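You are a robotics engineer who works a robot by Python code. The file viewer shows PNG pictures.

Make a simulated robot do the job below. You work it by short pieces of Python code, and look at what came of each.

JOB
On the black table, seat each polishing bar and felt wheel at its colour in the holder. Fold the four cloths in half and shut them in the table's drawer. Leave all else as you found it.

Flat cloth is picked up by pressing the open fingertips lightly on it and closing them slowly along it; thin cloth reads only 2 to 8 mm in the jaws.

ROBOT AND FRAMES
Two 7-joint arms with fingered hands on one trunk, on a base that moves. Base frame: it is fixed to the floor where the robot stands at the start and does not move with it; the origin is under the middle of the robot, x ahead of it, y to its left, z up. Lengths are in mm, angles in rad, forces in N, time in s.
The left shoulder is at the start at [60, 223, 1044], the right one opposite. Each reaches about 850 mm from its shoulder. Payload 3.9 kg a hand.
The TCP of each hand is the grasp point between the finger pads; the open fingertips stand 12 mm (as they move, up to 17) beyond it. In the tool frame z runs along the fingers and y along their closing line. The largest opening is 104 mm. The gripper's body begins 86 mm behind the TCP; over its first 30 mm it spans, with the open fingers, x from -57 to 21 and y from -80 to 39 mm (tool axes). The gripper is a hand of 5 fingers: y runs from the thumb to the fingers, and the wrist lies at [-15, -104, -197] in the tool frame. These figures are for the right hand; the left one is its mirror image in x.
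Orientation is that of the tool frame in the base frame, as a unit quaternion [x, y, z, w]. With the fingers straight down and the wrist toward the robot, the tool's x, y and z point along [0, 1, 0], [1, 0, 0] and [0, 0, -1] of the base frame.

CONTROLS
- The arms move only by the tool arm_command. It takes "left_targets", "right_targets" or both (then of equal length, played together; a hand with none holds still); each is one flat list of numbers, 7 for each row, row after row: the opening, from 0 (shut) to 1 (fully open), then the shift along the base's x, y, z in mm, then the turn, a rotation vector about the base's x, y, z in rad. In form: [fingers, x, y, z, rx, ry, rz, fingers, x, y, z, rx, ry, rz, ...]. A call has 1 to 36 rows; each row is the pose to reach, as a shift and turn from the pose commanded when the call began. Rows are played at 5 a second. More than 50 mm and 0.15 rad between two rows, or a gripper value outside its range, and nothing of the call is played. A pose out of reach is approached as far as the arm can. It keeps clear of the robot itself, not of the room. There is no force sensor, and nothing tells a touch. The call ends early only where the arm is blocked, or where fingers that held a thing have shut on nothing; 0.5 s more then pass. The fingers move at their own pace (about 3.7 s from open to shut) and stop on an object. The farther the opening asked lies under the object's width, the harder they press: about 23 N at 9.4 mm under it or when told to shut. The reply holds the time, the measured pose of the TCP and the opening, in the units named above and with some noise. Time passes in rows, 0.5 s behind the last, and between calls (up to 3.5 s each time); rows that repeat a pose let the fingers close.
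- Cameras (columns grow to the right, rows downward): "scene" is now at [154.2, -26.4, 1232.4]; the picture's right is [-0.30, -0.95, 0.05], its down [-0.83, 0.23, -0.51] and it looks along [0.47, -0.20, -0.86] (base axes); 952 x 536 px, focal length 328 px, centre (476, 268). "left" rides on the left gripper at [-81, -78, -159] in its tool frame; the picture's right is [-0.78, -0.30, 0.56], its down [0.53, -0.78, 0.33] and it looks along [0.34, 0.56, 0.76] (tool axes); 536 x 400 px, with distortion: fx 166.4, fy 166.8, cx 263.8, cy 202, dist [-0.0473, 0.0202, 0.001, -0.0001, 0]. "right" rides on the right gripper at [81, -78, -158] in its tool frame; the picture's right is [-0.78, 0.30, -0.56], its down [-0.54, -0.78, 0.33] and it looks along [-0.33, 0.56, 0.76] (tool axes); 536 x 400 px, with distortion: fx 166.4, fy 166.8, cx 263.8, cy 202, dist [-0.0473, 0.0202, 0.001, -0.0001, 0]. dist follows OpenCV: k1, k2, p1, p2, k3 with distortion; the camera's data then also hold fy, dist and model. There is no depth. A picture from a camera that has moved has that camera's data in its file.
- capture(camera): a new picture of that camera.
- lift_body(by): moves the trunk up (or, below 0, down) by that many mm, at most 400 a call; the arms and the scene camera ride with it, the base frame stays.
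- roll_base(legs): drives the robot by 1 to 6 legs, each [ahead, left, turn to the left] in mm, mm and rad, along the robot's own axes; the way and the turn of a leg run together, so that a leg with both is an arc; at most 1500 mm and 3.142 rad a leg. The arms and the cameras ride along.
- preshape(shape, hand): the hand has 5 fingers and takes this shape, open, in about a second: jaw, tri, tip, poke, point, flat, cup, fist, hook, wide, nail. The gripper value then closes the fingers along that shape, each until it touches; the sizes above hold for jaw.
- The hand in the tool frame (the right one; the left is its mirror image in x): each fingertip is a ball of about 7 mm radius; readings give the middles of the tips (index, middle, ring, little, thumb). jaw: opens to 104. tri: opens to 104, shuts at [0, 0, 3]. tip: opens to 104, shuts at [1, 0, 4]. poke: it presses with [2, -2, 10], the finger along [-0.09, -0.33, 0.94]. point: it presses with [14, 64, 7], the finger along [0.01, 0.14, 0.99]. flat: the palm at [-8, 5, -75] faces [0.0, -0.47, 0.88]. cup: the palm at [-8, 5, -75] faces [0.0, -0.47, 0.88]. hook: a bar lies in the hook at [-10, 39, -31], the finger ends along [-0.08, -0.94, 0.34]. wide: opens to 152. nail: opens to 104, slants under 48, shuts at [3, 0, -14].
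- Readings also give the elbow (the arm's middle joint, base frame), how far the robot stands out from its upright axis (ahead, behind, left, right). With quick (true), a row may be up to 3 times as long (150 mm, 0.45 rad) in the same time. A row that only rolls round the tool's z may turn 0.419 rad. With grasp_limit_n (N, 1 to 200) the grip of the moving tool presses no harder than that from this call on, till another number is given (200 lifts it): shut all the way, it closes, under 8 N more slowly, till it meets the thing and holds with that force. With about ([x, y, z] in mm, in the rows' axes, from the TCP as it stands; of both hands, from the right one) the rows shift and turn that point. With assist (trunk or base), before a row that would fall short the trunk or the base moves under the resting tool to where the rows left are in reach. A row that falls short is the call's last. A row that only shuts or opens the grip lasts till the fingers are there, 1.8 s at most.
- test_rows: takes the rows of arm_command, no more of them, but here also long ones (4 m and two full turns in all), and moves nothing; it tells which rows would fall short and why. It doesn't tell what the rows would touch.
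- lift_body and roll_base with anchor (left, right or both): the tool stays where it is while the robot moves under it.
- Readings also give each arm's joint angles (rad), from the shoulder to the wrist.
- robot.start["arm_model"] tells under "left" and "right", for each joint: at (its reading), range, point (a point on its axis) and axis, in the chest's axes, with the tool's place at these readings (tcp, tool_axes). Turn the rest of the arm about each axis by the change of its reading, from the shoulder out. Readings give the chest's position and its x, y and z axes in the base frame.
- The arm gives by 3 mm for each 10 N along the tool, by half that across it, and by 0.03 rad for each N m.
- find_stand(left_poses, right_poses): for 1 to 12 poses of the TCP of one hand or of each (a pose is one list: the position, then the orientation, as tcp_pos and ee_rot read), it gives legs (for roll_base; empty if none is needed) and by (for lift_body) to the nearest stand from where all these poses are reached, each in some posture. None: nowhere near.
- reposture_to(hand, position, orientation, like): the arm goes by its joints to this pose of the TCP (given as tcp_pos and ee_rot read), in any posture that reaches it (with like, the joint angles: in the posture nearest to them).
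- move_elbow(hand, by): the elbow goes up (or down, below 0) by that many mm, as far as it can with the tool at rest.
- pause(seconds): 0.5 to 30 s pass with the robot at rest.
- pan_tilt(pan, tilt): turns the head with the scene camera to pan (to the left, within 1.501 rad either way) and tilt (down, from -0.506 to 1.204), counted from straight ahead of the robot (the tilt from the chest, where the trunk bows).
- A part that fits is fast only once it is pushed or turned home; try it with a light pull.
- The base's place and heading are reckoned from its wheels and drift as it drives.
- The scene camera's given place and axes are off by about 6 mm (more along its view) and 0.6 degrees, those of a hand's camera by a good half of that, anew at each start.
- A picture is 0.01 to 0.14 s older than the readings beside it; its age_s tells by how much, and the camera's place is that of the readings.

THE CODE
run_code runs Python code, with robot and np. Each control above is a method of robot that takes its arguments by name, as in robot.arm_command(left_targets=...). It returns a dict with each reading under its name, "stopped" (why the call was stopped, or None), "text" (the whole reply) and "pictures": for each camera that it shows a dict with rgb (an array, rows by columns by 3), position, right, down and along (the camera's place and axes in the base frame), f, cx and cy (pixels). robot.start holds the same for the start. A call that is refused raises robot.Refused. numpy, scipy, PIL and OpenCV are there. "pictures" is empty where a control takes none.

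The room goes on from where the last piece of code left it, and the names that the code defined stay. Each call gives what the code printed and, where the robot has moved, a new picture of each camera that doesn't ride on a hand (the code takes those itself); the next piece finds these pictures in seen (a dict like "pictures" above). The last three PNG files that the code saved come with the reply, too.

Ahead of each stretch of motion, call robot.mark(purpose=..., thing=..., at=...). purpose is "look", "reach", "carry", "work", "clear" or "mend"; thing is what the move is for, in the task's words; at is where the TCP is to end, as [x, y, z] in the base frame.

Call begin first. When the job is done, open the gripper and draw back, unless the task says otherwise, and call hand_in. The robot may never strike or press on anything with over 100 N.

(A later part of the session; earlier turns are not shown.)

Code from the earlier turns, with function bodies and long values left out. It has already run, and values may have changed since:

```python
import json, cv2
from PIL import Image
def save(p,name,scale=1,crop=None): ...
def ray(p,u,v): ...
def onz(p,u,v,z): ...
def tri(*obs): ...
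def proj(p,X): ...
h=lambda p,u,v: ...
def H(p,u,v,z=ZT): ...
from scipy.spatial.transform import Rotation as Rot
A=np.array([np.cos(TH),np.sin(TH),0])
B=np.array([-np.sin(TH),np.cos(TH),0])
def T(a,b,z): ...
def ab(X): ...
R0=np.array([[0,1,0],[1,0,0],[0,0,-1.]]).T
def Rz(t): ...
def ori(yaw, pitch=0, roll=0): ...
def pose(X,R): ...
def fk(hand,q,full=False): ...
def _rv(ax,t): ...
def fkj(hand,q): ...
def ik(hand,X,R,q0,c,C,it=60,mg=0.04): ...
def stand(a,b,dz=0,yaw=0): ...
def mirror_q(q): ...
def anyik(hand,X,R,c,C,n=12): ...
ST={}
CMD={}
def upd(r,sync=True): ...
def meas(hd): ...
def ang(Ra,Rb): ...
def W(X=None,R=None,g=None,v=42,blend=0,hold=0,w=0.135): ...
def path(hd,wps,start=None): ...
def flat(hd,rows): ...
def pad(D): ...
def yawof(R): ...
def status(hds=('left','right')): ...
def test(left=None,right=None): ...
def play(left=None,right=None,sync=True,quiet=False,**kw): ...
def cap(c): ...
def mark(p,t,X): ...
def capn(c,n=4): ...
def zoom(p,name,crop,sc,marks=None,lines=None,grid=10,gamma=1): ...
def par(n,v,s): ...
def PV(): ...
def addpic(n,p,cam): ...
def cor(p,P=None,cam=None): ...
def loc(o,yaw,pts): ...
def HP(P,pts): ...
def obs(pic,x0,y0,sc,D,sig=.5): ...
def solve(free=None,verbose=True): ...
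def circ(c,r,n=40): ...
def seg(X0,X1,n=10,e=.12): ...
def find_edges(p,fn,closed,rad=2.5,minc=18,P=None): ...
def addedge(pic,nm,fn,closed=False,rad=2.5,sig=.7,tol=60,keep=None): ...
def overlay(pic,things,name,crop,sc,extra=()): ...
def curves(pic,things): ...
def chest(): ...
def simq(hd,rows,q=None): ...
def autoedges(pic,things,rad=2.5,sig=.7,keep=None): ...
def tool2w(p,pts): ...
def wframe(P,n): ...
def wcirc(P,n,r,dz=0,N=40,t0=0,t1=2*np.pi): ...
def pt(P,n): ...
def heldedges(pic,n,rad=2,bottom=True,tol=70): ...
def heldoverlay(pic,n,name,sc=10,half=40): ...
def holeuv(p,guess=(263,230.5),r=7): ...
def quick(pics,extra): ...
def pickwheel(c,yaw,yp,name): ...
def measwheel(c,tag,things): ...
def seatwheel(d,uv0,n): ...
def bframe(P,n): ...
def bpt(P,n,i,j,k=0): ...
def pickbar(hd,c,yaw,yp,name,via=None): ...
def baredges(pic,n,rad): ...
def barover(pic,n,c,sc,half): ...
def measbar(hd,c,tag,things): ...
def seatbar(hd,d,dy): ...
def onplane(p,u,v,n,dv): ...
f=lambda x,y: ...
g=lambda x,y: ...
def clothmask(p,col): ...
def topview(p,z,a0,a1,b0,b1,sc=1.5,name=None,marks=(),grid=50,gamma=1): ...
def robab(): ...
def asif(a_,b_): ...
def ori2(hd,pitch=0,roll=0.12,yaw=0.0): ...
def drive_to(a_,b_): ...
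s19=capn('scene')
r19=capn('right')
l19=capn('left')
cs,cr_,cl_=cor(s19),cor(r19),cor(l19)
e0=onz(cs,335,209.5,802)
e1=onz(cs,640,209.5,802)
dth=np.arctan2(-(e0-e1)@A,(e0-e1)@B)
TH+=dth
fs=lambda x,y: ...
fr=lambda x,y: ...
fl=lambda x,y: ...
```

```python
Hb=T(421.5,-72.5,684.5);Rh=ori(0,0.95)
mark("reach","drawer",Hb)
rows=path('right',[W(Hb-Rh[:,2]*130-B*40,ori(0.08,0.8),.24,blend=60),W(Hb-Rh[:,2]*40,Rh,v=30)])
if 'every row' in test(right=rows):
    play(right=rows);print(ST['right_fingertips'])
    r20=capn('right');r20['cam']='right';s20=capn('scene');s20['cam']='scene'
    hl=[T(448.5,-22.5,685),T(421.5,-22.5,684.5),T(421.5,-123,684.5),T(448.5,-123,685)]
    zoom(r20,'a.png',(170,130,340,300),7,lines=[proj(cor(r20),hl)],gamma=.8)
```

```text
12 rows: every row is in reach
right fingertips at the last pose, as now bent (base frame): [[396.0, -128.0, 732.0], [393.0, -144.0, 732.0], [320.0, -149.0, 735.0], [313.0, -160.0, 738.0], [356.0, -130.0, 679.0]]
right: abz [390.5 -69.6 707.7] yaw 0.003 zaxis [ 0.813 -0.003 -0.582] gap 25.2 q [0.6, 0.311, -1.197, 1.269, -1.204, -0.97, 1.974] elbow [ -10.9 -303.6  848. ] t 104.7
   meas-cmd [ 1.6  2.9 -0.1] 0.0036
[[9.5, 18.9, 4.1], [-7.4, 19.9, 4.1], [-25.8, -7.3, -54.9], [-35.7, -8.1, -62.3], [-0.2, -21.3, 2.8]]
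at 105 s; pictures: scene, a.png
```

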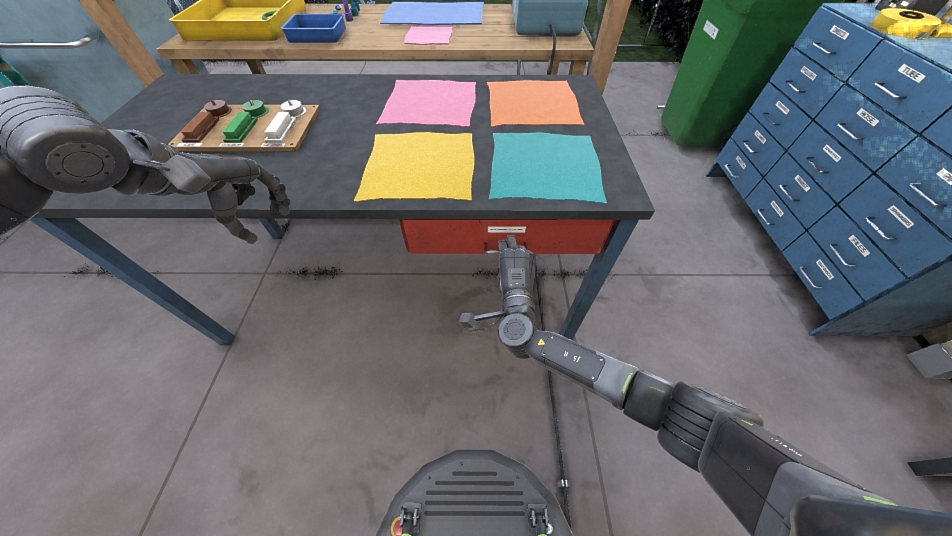

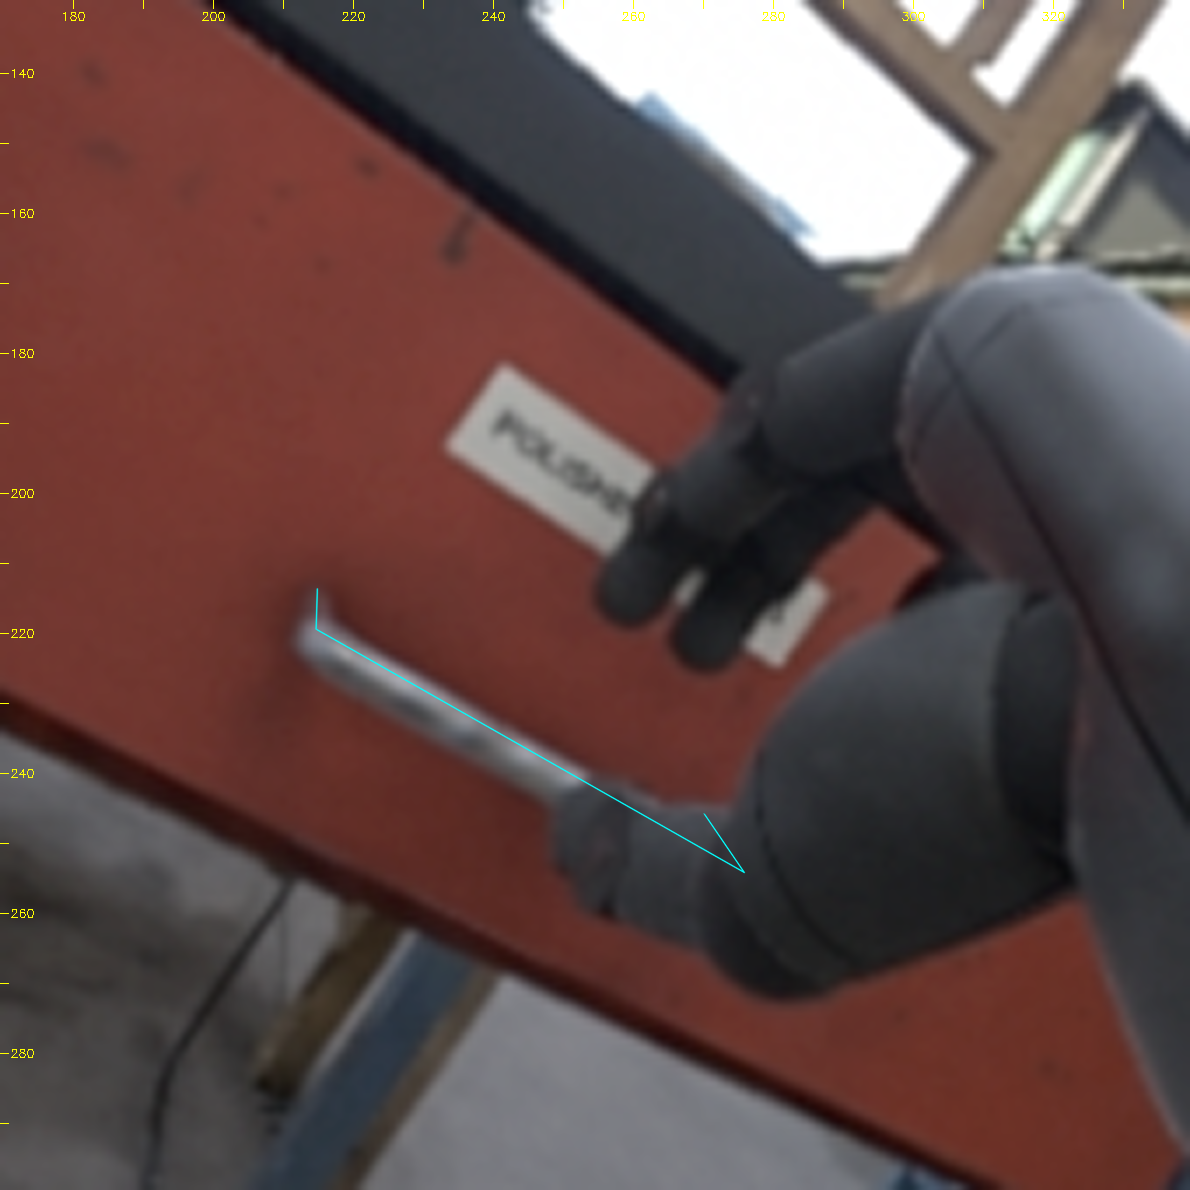

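```python
c20=cor(r20)
def plane(c,p0,p1):
    o,d0=ray(c,*p0);_,d1=ray(c,*p1);n=np.cross(d0,d1);n/=np.linalg.norm(n);return n,n@o
n1,d1=plane(c20,(218,224),(248,240.3));n2,d2=plane(cs,fs(705,502)[1:],fs(870,502)[1:])
X=np.linalg.solve(np.array([n1,n2,B]),[d1,d2,-60]);print(ab(X))
Hb=T(np.clip(ab(X)[0],420,424),-72.5,np.clip(X[2],680,685));print(ab(Hb))
rows=path('right',[W(Hb-Rh[:,2]*16,Rh,v=14),W(Hb+Rh[:,2]*3,v=8),W(g=0,hold=1)])
play(right=rows,sync=False,grasp_limit_n=200);print(ST['right_fingertips'])
r21=capn('right',2);zoom(r21,'a.png',(190,150,320,280),8,gamma=.7);
```

```text
[422.2 -60.  681.9]
[422.2 -72.5 681.9]
right: abz [425.7 -73.7 676. ] yaw 0.004 zaxis [ 0.809 -0.003 -0.587] gap 0.0 q [0.667, 0.215, -1.218, 0.986, -1.292, -0.906, 2.168] elbow [   9.4 -272.   854. ] t 107.8
   meas-cmd [ 1.1 -1.2 -4.1] 0.0082
[[7.5, 5.2, 2.3], [-7.2, 3.9, 2.7], [-25.6, -7.0, -58.7], [-35.6, -7.6, -65.5], [0.9, -4.2, 1.9]]
at 108 s; pictures: scene, a.png
```

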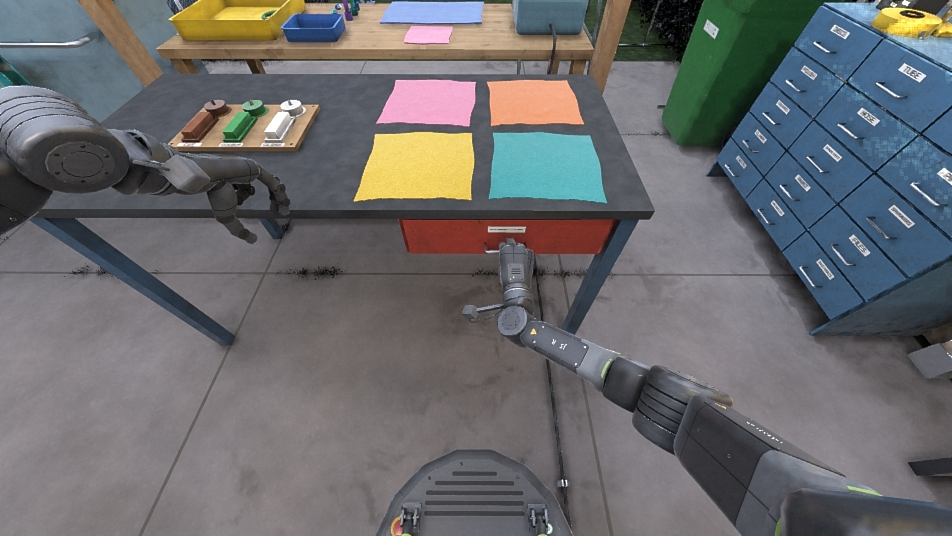

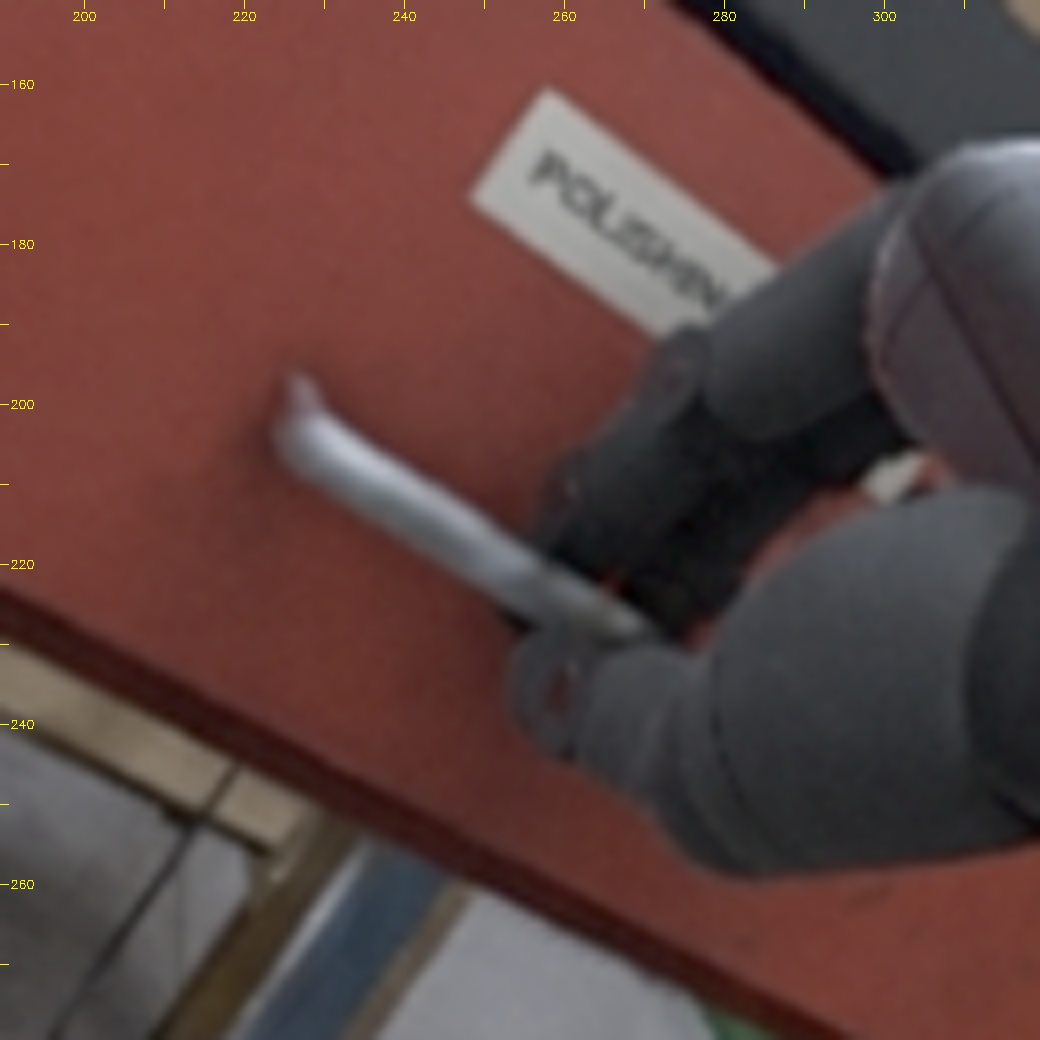

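```python
X0=CMD['right'][0].copy();X0[2]-=2
mark("work","drawer",X0-A*300)
play(right=path('right',[W(X0-A*12,v=6),W(X0-A*40,v=14),W(X0-A*200,v=23),W(X0-A*220,v=10)]),sync=False);print(ST['right_fingertips'])
s22=capn('scene');s22['cam']='scene';zoom(s22,'a.png',(330,170,700,400),4.5);
```

```text
right: abz [208.7 -73.7 675.2] yaw 0.001 zaxis [ 0.808 -0.006 -0.589] gap 0.0 q [0.272, 0.463, -1.316, 1.627, -1.393, -1.258, 1.927] elbow [-112.7 -350.4  825. ] t 111.2
   meas-cmd [ 4.  -1.2 -2.9] 0.0103
[[6.2, 5.2, 2.8], [-9.8, 2.9, 3.3], [-24.4, -4.1, -64.2], [-37.1, -6.0, -70.0], [0.3, -2.5, 1.9]]
at 111 s; pictures: scene, a.png
```

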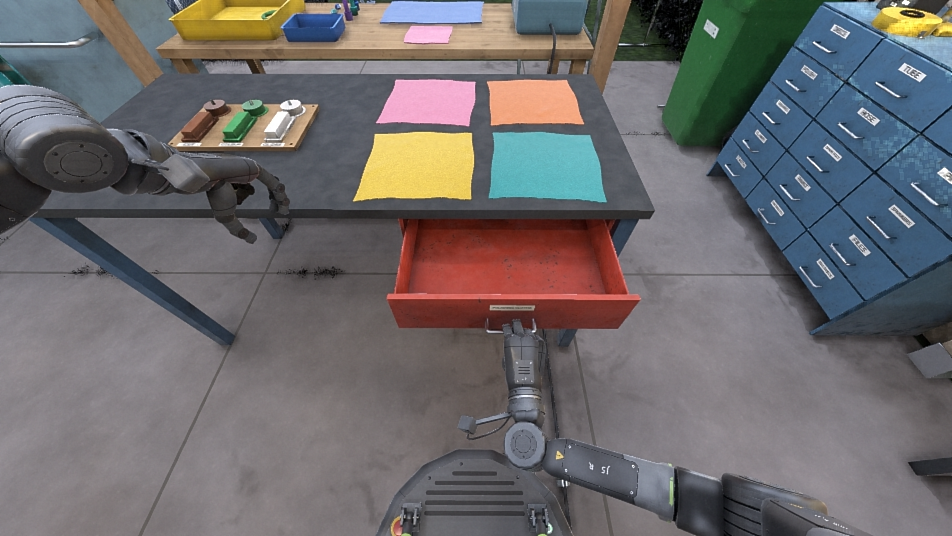

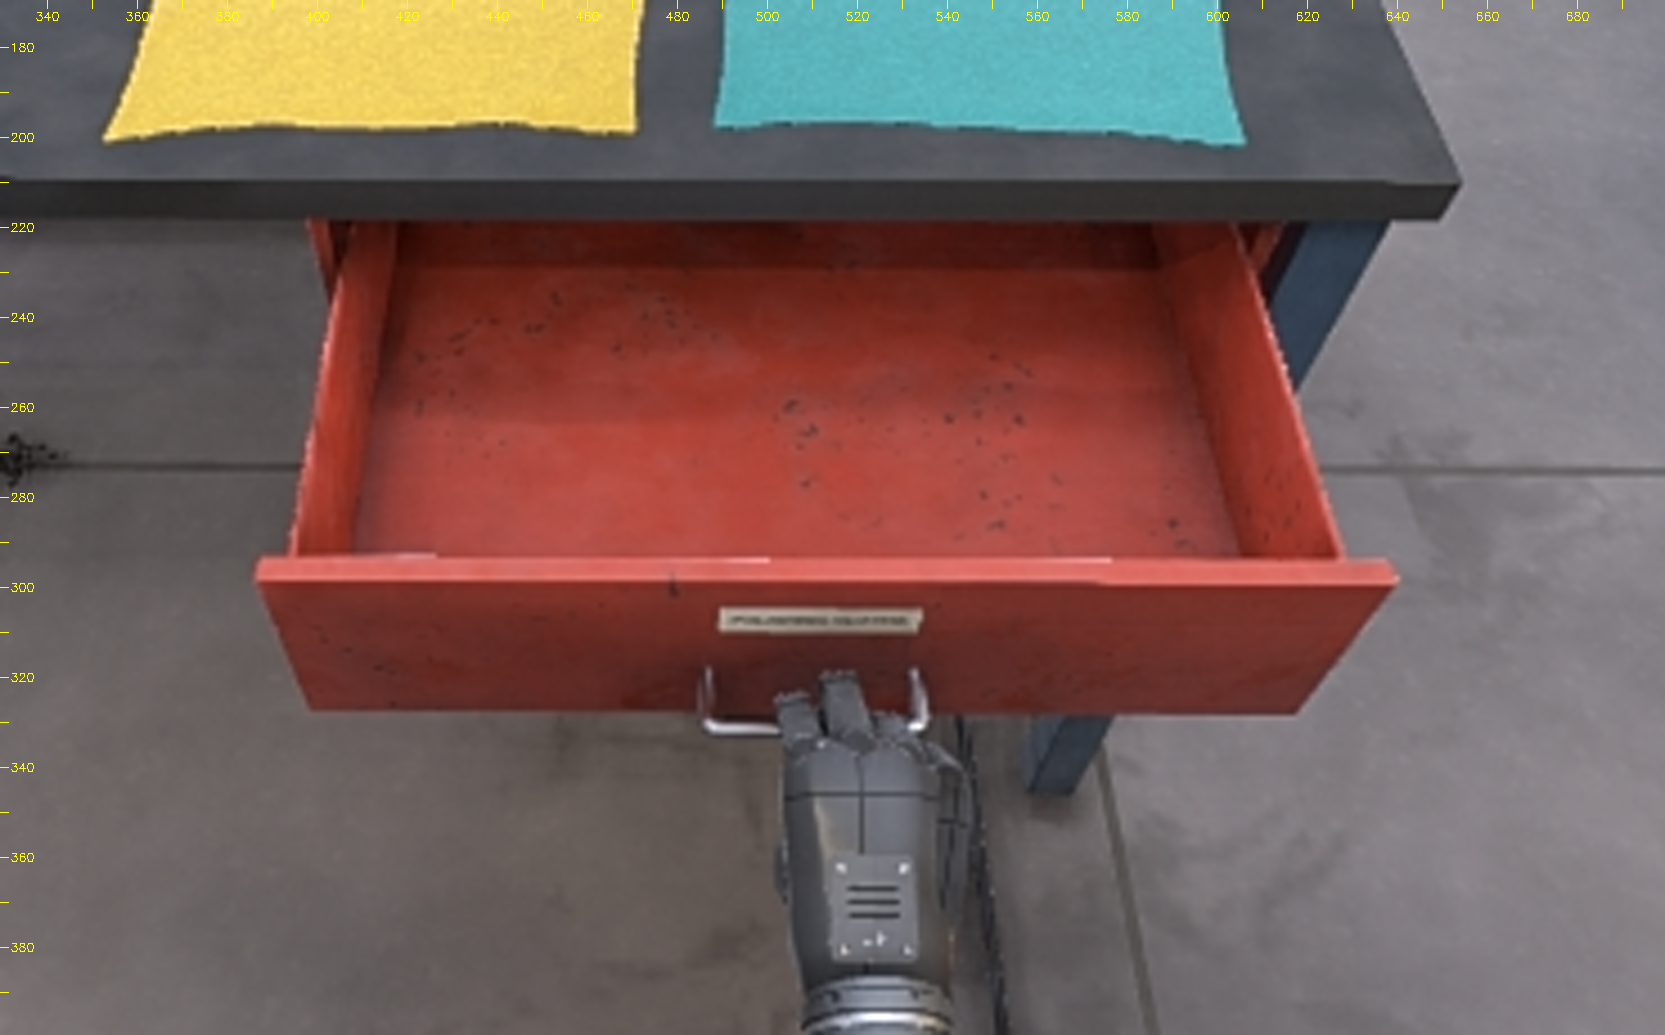

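```python
cs=cor(s22);fs=lambda x,y:(cs,330+(x+.5)/4.5-.5,170+(y+.5)/4.5-.5)
for nm,xy in dict(FTL=(256,581),FTR=(1400,581),FBL=(310,710),FBR=(1296,714)).items():print(nm,ab(onplane(*fs(*xy),A,448.5-217)))
print('front top back edge',ab(onz(*fs(700,560),765)))
for z in(740,750,760):print('side tops',z,ab(onz(*fs(297,545),z)),ab(onz(*fs(1336,545),z)))
for z in(638,645,652,660):print('floor',z,ab(onz(*fs(353,545),z)),ab(onz(*fs(1240,545),z)),'back',ab(onz(*fs(393,266),z)),ab(onz(*fs(1165,270),z)))
```

```text
FTL [231.5 173.1 769.4]
FTR [ 231.5 -316.6  772.8]
FBL [231.5 173.5 645.3]
FBR [ 231.5 -316.4  645.1]
front top back edge [245.6 -18.1 765. ]
side tops 740 [268.5 166.8 740. ] [ 270.4 -311.7  740. ]
side tops 750 [262.1 163.9 750. ] [ 264.1 -306.4  750. ]
side tops 760 [255.8 160.9 760. ] [ 257.7 -301.   760. ]
floor 638 [333.1 166.3 638. ] [ 335.1 -314.5  638. ] back [539.  167.5 638. ] [ 537.5 -314.   638. ]
floor 645 [328.7 164.5 645. ] [ 330.7 -311.3  645. ] back [532.5 165.7 645. ] [ 531.  -310.8  645. ]
floor 652 [324.3 162.8 652. ] [ 326.2 -308.1  652. ] back [525.9 164.  652. ] [ 524.4 -307.6  652. ]
floor 660 [319.2 160.8 660. ] [ 321.1 -304.4  660. ] back [518.4 162.  660. ] [ 517.  -303.9  660. ]
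at 111 s; pictures: none, as the robot has not moved
```

```python
for k in range(3):
    X0=CMD['right'][0].copy();a0=ab(meas('right')[0])[0]
    r=play(right=path('right',[W(X0-A*18,v=6)]),sync=False)
    lag=ab(meas('right')[0]-CMD['right'][0])[0]
    if lag>7 or r['stopped']:break
print(ST['right_fingertips'])
s22=capn('scene');s22['cam']='scene';zoom(s22,'a.png',(330,170,700,400),4.5);
```

```text
right: abz [190.6 -74.3 674.8] yaw 0.002 zaxis [ 0.809 -0.007 -0.587] gap 0.0 q [0.239, 0.473, -1.326, 1.653, -1.419, -1.285, 1.922] elbow [-123.4 -353.1  824. ] t 112.2
   meas-cmd [ 4.  -1.8 -3.3] 0.01
right: abz [172.3 -72.7 674.4] yaw 0.008 zaxis [ 0.808 -0.004 -0.589] gap 0.0 q [0.222, 0.483, -1.36, 1.674, -1.436, -1.323, 1.918] elbow [-129. -356.  824.] t 113.4
   meas-cmd [ 3.6 -0.2 -3.7] 0.0107
right: abz [155.7 -75.1 674.6] yaw -0.005 zaxis [ 0.81  -0.009 -0.587] gap 0.0 q [0.19, 0.492, -1.368, 1.693, -1.461, -1.351, 1.916] elbow [-138.7 -358.6  824. ] t 114.4
   meas-cmd [ 5.1 -2.6 -3.5] 0.0114
[[12.8, 3.3, 2.9], [-10.4, 1.7, 1.9], [-24.4, -4.1, -64.2], [-37.1, -6.0, -70.0], [-0.1, -2.8, 1.3]]
at 115 s; pictures: scene, a.png
```

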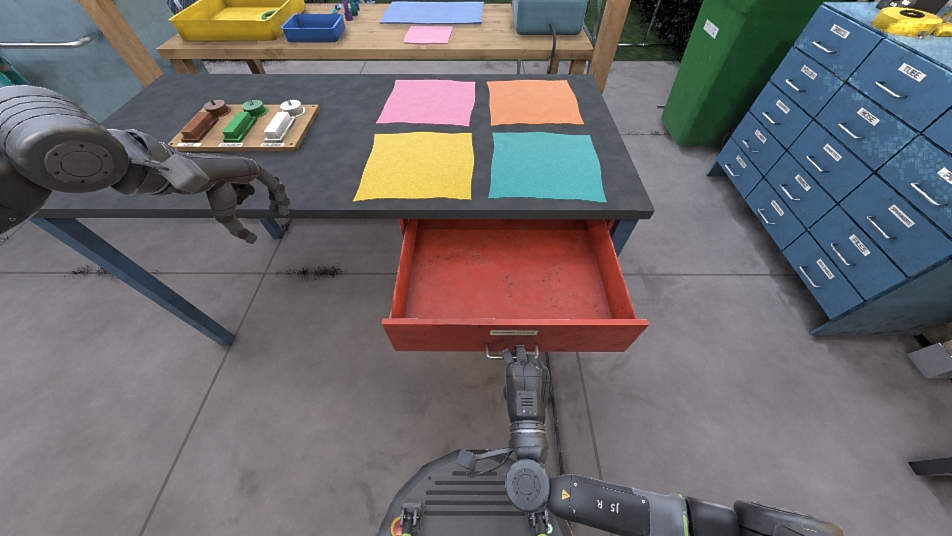

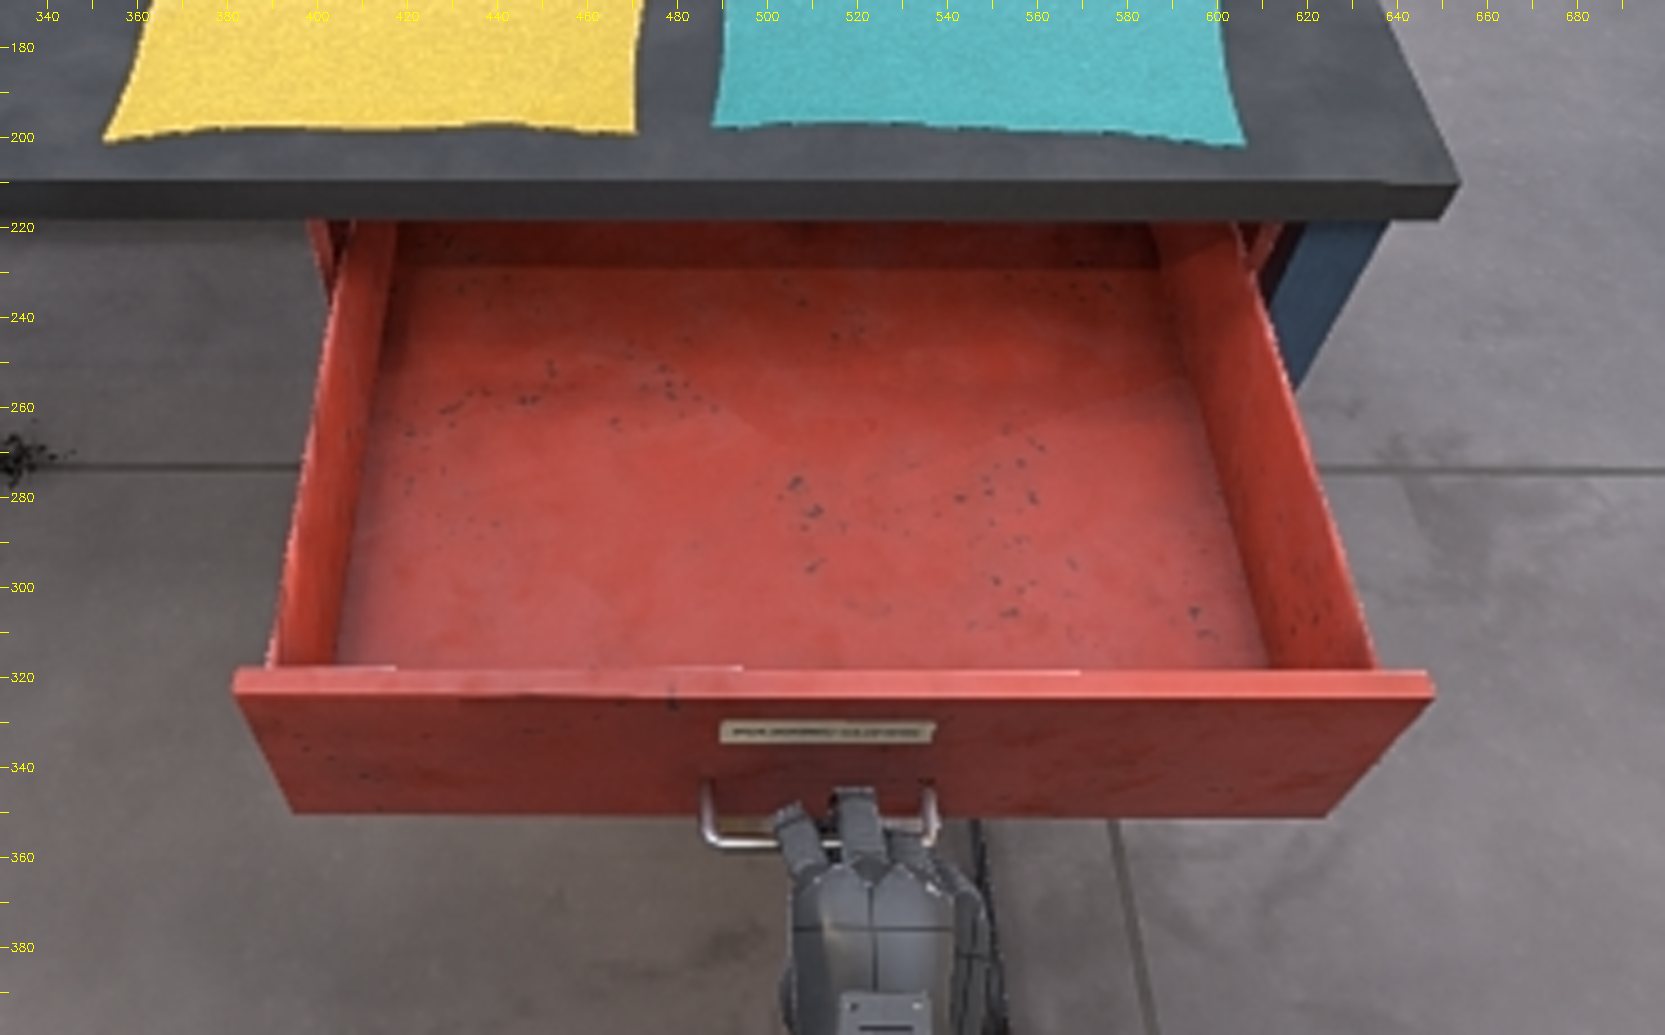

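```python
X0=CMD['right'][0].copy()
r=play(right=path('right',[W(X0-A*25,v=7)]),sync=False);print(ST['right_fingertips'])
s22=capn('scene');s22['cam']='scene';zoom(s22,'a.png',(330,170,700,400),4.5);
cs=cor(s22);print(ab(meas('right')[0]))
```

```text
right: abz [130.1 -74.8 674.1] yaw 0.005 zaxis [ 0.81  -0.008 -0.586] gap 0.0 q [0.145, 0.503, -1.388, 1.717, -1.504, -1.384, 1.911] elbow [-152.4 -361.8  824. ] t 115.8
   meas-cmd [ 4.5 -2.3 -4. ] 0.0095
[[6.4, 4.8, 3.2], [-7.9, 0.6, 2.3], [-24.4, -4.1, -64.2], [-37.1, -6.0, -70.0], [1.0, -1.7, 1.4]]
[130.1 -74.8 674.1]
at 116 s; pictures: scene, a.png
```

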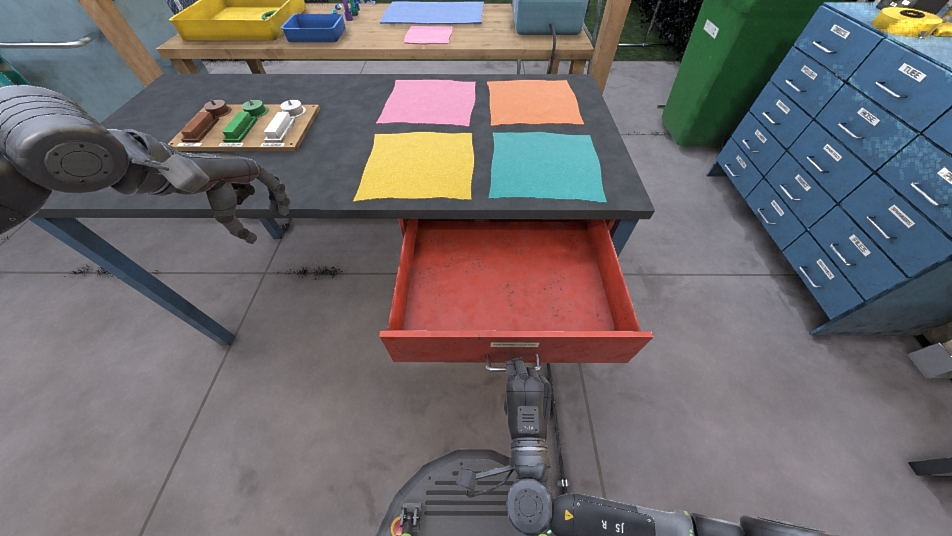

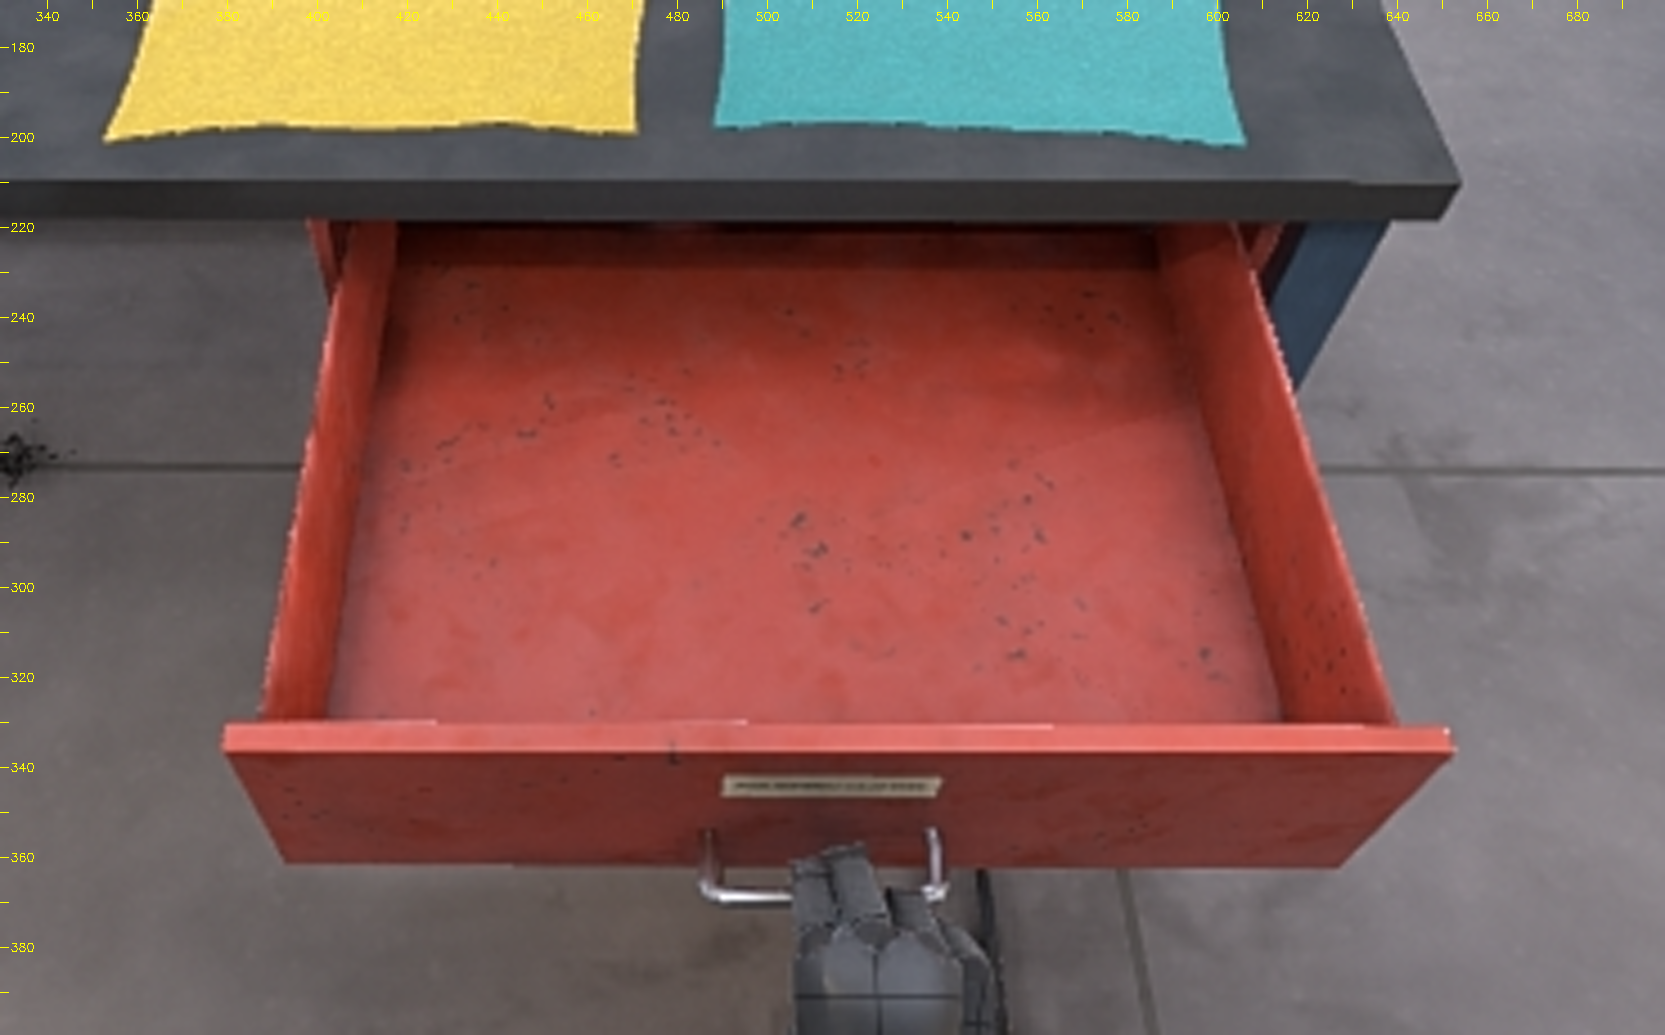

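```python
fs=lambda x,y:(cs,330+(x+.5)/4.5-.5,170+(y+.5)/4.5-.5)
for z in(630,645,660):print(z,[round(float((onz(*fs(*p0),z)-onz(*fs(*p1),z))@A),1) for p0,p1 in(((792,405),(799,519)),((805,483),(815,607)),((997,525),(1018,655)),((1174,524),(1205,655)),((557,298),(548,401)))],'want 78.6')
def outline(p,col,z=803.5,box=(400,1150,-400,400)):
    im,raw=topview(p,z,*box,sc=1,grid=0);m=clothmask({'rgb':raw},col)
    m=cv2.morphologyEx(m,cv2.MORPH_OPEN,np.ones((3,3),np.uint8));n,lab,st,_=cv2.connectedComponentsWithStats(m);k=1+np.argmax(st[1:,4]);m=(lab==k)
    ii,jj=np.nonzero(m);return np.stack([box[1]-ii,box[3]-jj],1).astype(float)
def pinchpts(p,col,inset=28,**kw):
    Q=outline(p,col,**kw);c=Q.mean(0);band=Q[abs(Q[:,0]-c[0])<20];bl,br=np.percentile(band[:,1],[99.3,.7]);out={}
    for hd,b_ in(('left',bl-inset),('right',br+inset)):
        col_=Q[abs(Q[:,1]-b_)<9];a0,a1=np.percentile(col_[:,0],[.3,99.7]);out[hd]=np.array([(a0+a1)/2,b_]);print(col,hd,out[hd].round(1),'a from',a0,'to',a1)
    print('  area side',np.sqrt(len(Q)).round(1),'centre',c.round(1));return out
PP={c:pinchpts(s22,c) for c in'ytpo'}
def ori2(hd,pitch=0.02,roll=0.07,yaw=0.18):
    s=1 if hd=='left' else -1
    return Rz(TH)@Rot.from_rotvec([0,-pitch,0]).as_matrix()@Rot.from_rotvec([-s*roll,0,0]).as_matrix()@Rz(-s*yaw)@R0
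for hd in('left','right'): print(ab(ori2(hd)@np.array([-81 if hd=='left' else 81,-78,-159])),[ab(ori2(hd)@np.array(t))[2] for t in([9.3,32,4],[-9.3,32,4],[0,-32,3])])
DR=205
X0=meas('right')[0];CMD['right']=(X0,CMD['right'][1]);Rh=CMD['right'][1]
rr=path('right',[W(g=.26),W(X0-Rh[:,2]*45,v=22,blend=25),W(T(100,-90,860),ori(.1,.45),.48,blend=70),W(T(PP['y']['right'][0]-DR,PP['y']['right'][1],890),ori2('right'))])
ll=path('left',[W(T(PP['y']['left'][0]-DR,PP['y']['left'][1],890),ori2('left'),.48,v=16)])
ll=[(*CMD['left'],.48)]*(len(rr)-len(ll))+ll
test(left=ll,right=rr)
```

```text
630 [80.1, 80.5, 80.9, 81.5, 81.2] want 78.6
645 [78.4, 78.7, 79.1, 79.7, 79.4] want 78.6
660 [76.6, 76.9, 77.3, 77.9, 77.6] want 78.6
y left [606. 247.] a from 477.0 to 735.0
y right [611.5  41. ] a from 481.0 to 742.0
  area side 261.2 centre [610.9 145.2]
t left [615.5 -67. ] a from 484.0 to 747.0
t right [ 601.5 -280. ] a from 468.0 to 735.0
  area side 267.6 centre [ 611.1 -171.8]
p left [934. 254.] a from 796.0 to 1072.0
p right [920.  35.] a from 780.0 to 1060.0
  area side 276.2 centre [930.1 145.9]
o left [862. -74.] a from 803.0 to 921.0
o right [ 857. -269.] a from 806.0 to 908.0
  area side 165.0 centre [ 860.4 -165.2]
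[-94.5 -54.4 161.4] [np.float64(-3.6), np.float64(-2.4), np.float64(-4.0)]
[-94.5  54.4 161.4] [np.float64(-2.4), np.float64(-3.6), np.float64(-4.0)]
15 rows: right hand would fall short: row 6, 7, 8, 9 (row 6: the arm would meet the robot's body; short by 6.0 mm and 0.017 rad; another posture of the arm reaches the last pose; with assist the robot looks for a place from which the rows are in reach)
left fingertips at the last pose, as now bent (base frame): [[463.0, 162.0, 887.0], [469.0, 178.0, 886.0], [437.0, 211.0, 942.0], [440.0, 223.0, 948.0], [405.0, 192.0, 885.0]]
right fingertips at the last pose, as now bent (base frame): [[407.0, -16.0, 892.0], [403.0, -31.0, 892.0], [397.0, -52.0, 957.0], [395.0, -65.0, 962.0], [400.0, -22.0, 892.0]]
at 116 s; pictures: scene
```

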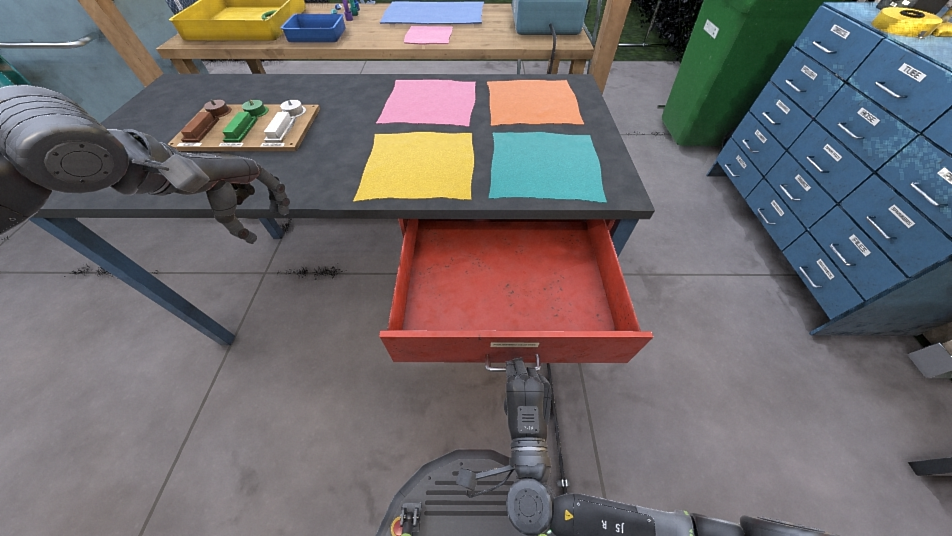

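```python
HUE={'y':25,'t':90,'o':10,'p':163}
def clothmask(p,col):
    hsv=cv2.cvtColor(p['rgb'],cv2.COLOR_RGB2HSV).astype(int);Hh,S,V=hsv[...,0],hsv[...,1],hsv[...,2]
    dh=np.abs((Hh-HUE[col]+90)%180-90)
    return ((dh<(9 if col!='o' else 7))&(S>(45 if col in'po' else 70))&(V>(120 if col!='t' else 95))).astype(np.uint8)
PP={c:pinchpts(s22,c,box=(455,1150,-400,400)) for c in'ytpo'}
topview(s22,803.5,440,1120,-360,340,1.5,'a.png',marks=[v for c in PP for v in PP[c].values()])
def ori2(hd,pitch=0.005,roll=0.07,yaw=0.18):
    s=1 if hd=='left' else -1
    return Rz(TH)@Rot.from_rotvec([0,-pitch,0]).as_matrix()@Rot.from_rotvec([-s*roll,0,0]).as_matrix()@Rz(-s*yaw)@R0
rr=path('right',[W(g=.26),W(X0-Rh[:,2]*42,v=22,blend=20),W(T(112,-150,830),ori(.3,.5),.48,blend=45),W(T(PP['y']['right'][0]-DR,PP['y']['right'][1],890),ori2('right'))])
ll=path('left',[W(T(PP['y']['left'][0]-DR,PP['y']['left'][1],890),ori2('left'),.48,v=22)])
ll=[(*CMD['left'],.48)]*(len(rr)-len(ll))+ll
test(left=ll,right=rr);print([ab(x[0]) for x in rr])
```

```text
y left [610.5 251. ] a from 476.0 to 745.0
y right [614.5  36. ] a from 478.0 to 751.0
  area side 271.6 centre [615.  145.9]
t left [619. -66.] a from 483.0 to 755.0
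t right [ 605.5 -283. ] a from 468.0 to 743.0
  area side 273.9 centre [ 614.9 -172.6]
p left [934. 252.] a from 799.0 to 1069.0
p right [920.5  36. ] a from 783.043 to 1058.0
  area side 272.3 centre [930.3 145.6]
o left [926. -66.] a from 790.0 to 1062.0
o right [ 931.5 -281. ] a from 794.0 to 1069.0
  area side 272.1 centre [ 930.9 -171.9]
16 rows: right hand would fall short: row 7, 8, 9, 10 (row 7: joint 4 at its end (1 is at the shoulder); short by 23.0 mm and 0.105 rad; another posture of the arm reaches the last pose; with assist the robot looks for a place from which the rows are in reach)
left fingertips at the last pose, as now bent (base frame): [[468.0, 165.0, 886.0], [474.0, 181.0, 885.0], [443.0, 214.0, 942.0], [446.0, 226.0, 948.0], [410.0, 195.0, 885.0]]
right fingertips at the last pose, as now bent (base frame): [[409.0, -21.0, 892.0], [406.0, -36.0, 892.0], [400.0, -58.0, 957.0], [398.0, -70.0, 962.0], [402.0, -27.0, 892.0]]
[array([130.1, -74.8, 674.1]), array([113.3, -74.8, 686.1]), array([ 99.8, -77.8, 701.7]), array([100. , -93.6, 731.5]), array([ 103.8, -111.3,  762.3]), array([ 107.5, -128.9,  793.2]), array([ 117.2, -138.4,  818.5]), array([ 145.9, -128.7,  836.7]), array([ 178.9, -108.2,  843.5]), array([211.8, -87.6, 850.1]), array([244.8, -67. , 856.8]), array([277.7, -46.4, 863.4]), array([310.7, -25.8, 870.1]), array([343.6,  -5.2, 876.7]), array([376.6,  15.4, 883.4]), array([409.5,  36. , 890. ])]
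at 116 s; pictures: scene, a.png
```

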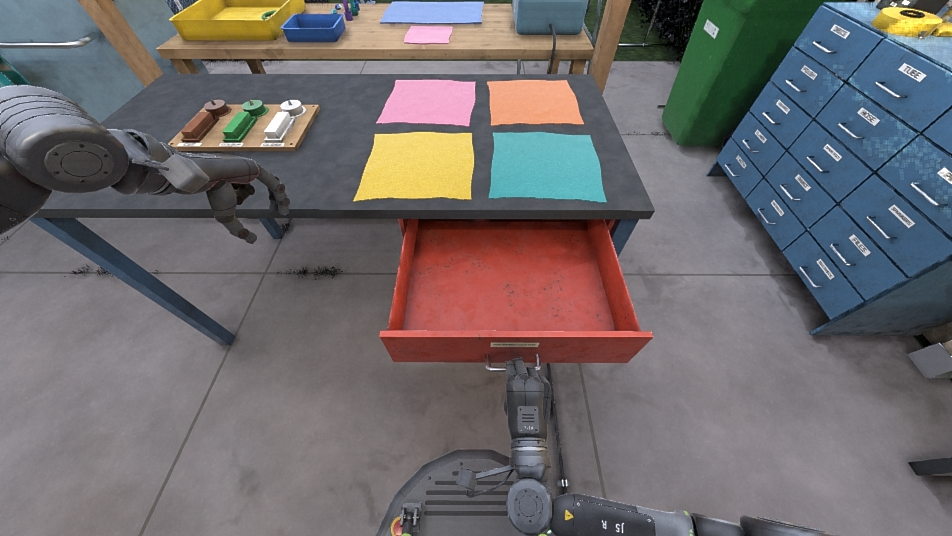

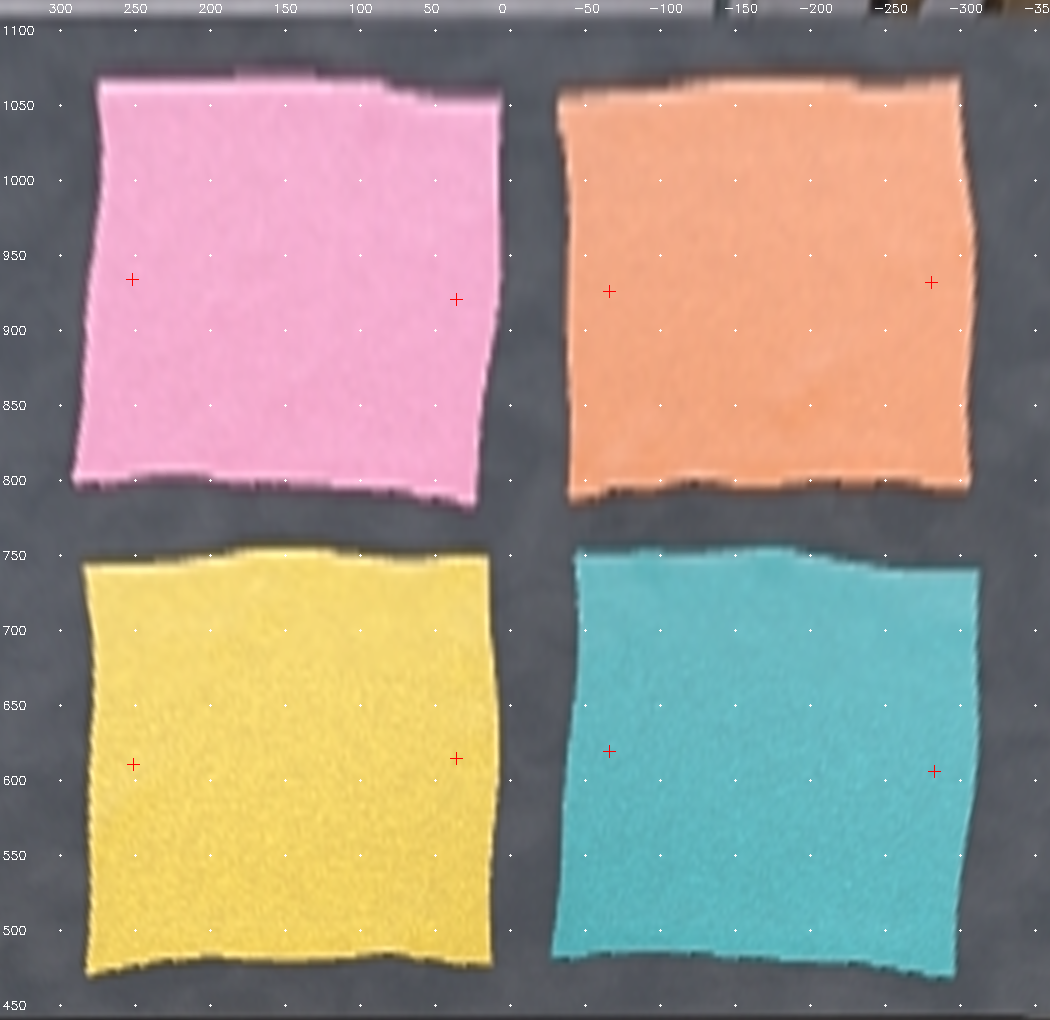

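```python
for via in ([W(T(108,-120,812),ori(.25,.85),.48,blend=30),W(T(235,-70,850),ori(.22,.5),blend=60)],[W(T(108,-100,812),ori(.1,.9),.48,blend=30),W(T(235,-60,850),ori(.2,.6),blend=60)]):
    rr=path('right',[W(g=.26),W(X0-Rh[:,2]*42,v=22,blend=20)]+via+[W(T(PP['y']['right'][0]-DR,PP['y']['right'][1],890),ori2('right'))])
    ll=path('left',[W(T(PP['y']['left'][0]-DR,PP['y']['left'][1],890),ori2('left'),.48,v=22)])
    ll=[(*CMD['left'],.48)]*(len(rr)-len(ll))+ll
    t=test(left=ll,right=rr)
    if 'every row' in t:break
print([ab(x[0]) for x in rr])
if 'every row' in t:
    mark("clear","drawer",T(PP['y']['right'][0]-DR,PP['y']['right'][1],890))
    r=play(left=ll,right=rr)
    if not r['stopped']:
        mark("reach","yellow cloth",T(*PP['y']['right'],813))
        drive_to(robab()[0]+DR,robab()[1]);status()
        s23=capn('scene');r23=capn('right');l23=capn('left')
        for p,c in((s23,'scene'),(r23,'right'),(l23,'left')):p['cam']=c
        mk=list(PP['y'].values())+[ab(meas(hd)[0]) for hd in('left','right')]
        Image.fromarray(np.hstack([topview(p,803.5,430,800,-30,330,1.5,marks=mk)[0] for p in(l23,s23,r23)])).save('a.png')
```

```text
14 rows: every row is in reach
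left fingertips at the last pose, as now bent (base frame): [[468.0, 165.0, 886.0], [474.0, 181.0, 885.0], [443.0, 214.0, 942.0], [446.0, 226.0, 948.0], [410.0, 195.0, 885.0]]
right fingertips at the last pose, as now bent (base frame): [[409.0, -21.0, 892.0], [406.0, -36.0, 892.0], [400.0, -58.0, 957.0], [398.0, -70.0, 962.0], [402.0, -27.0, 892.0]]
[array([130.1, -74.8, 674.1]), array([112.5, -74.8, 686.7]), array([ 98.5, -78.2, 705.9]), array([100.8, -93. , 744.3]), array([ 104.9, -108.3,  782.6]), array([ 124.6, -112.9,  815.8]), array([161.5, -98.9, 828. ]), array([198.5, -84.1, 839. ]), array([235. , -67.2, 849.1]), array([270.6, -48.2, 858.1]), array([305.4, -27.3, 866.1]), array([340.1,  -6.2, 874.1]), array([374.8,  14.9, 882. ]), array([409.5,  36. , 890. ])]
left: abz [406.9 252.8 888.8] yaw -0.177 zaxis [ 0.004 -0.069 -0.998] gap 49.3 q [1.412, 0.853, -1.314, 1.51, 1.145, -1.014, 0.541] elbow [  47.6  459.4 1070. ] t 120.9
   meas-cmd [ 1.4  1.8 -1.2] 0.0032
right: abz [404.2  36.1 893.4] yaw 0.181 zaxis [-0.001  0.064 -0.998] gap 49.0 q [1.216, 0.106, -0.969, 1.326, 0.559, -1.415, 0.764] elbow [ 126.6 -238.9  992. ] t 120.9
   meas-cmd [-5.3  0.1  3.4] 0.0082
None [-0.6  3.1  0. ] [-0.1, 3.2, -0.152]
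left: abz [615.7 253.1 888.8] yaw -0.175 zaxis [ 0.001 -0.069 -0.998] gap 49.3 q [1.412, 0.853, -1.314, 1.511, 1.145, -1.016, 0.541] elbow [ 256.2  459.6 1070. ] t 123.3
right: abz [613.7  36.8 894.1] yaw 0.182 zaxis [ 0.     0.066 -0.998] gap 49.0 q [1.216, 0.106, -0.969, 1.326, 0.559, -1.417, 0.766] elbow [ 336.2 -238.6  992. ] t 123.3
at 123 s; pictures: scene, a.png
```

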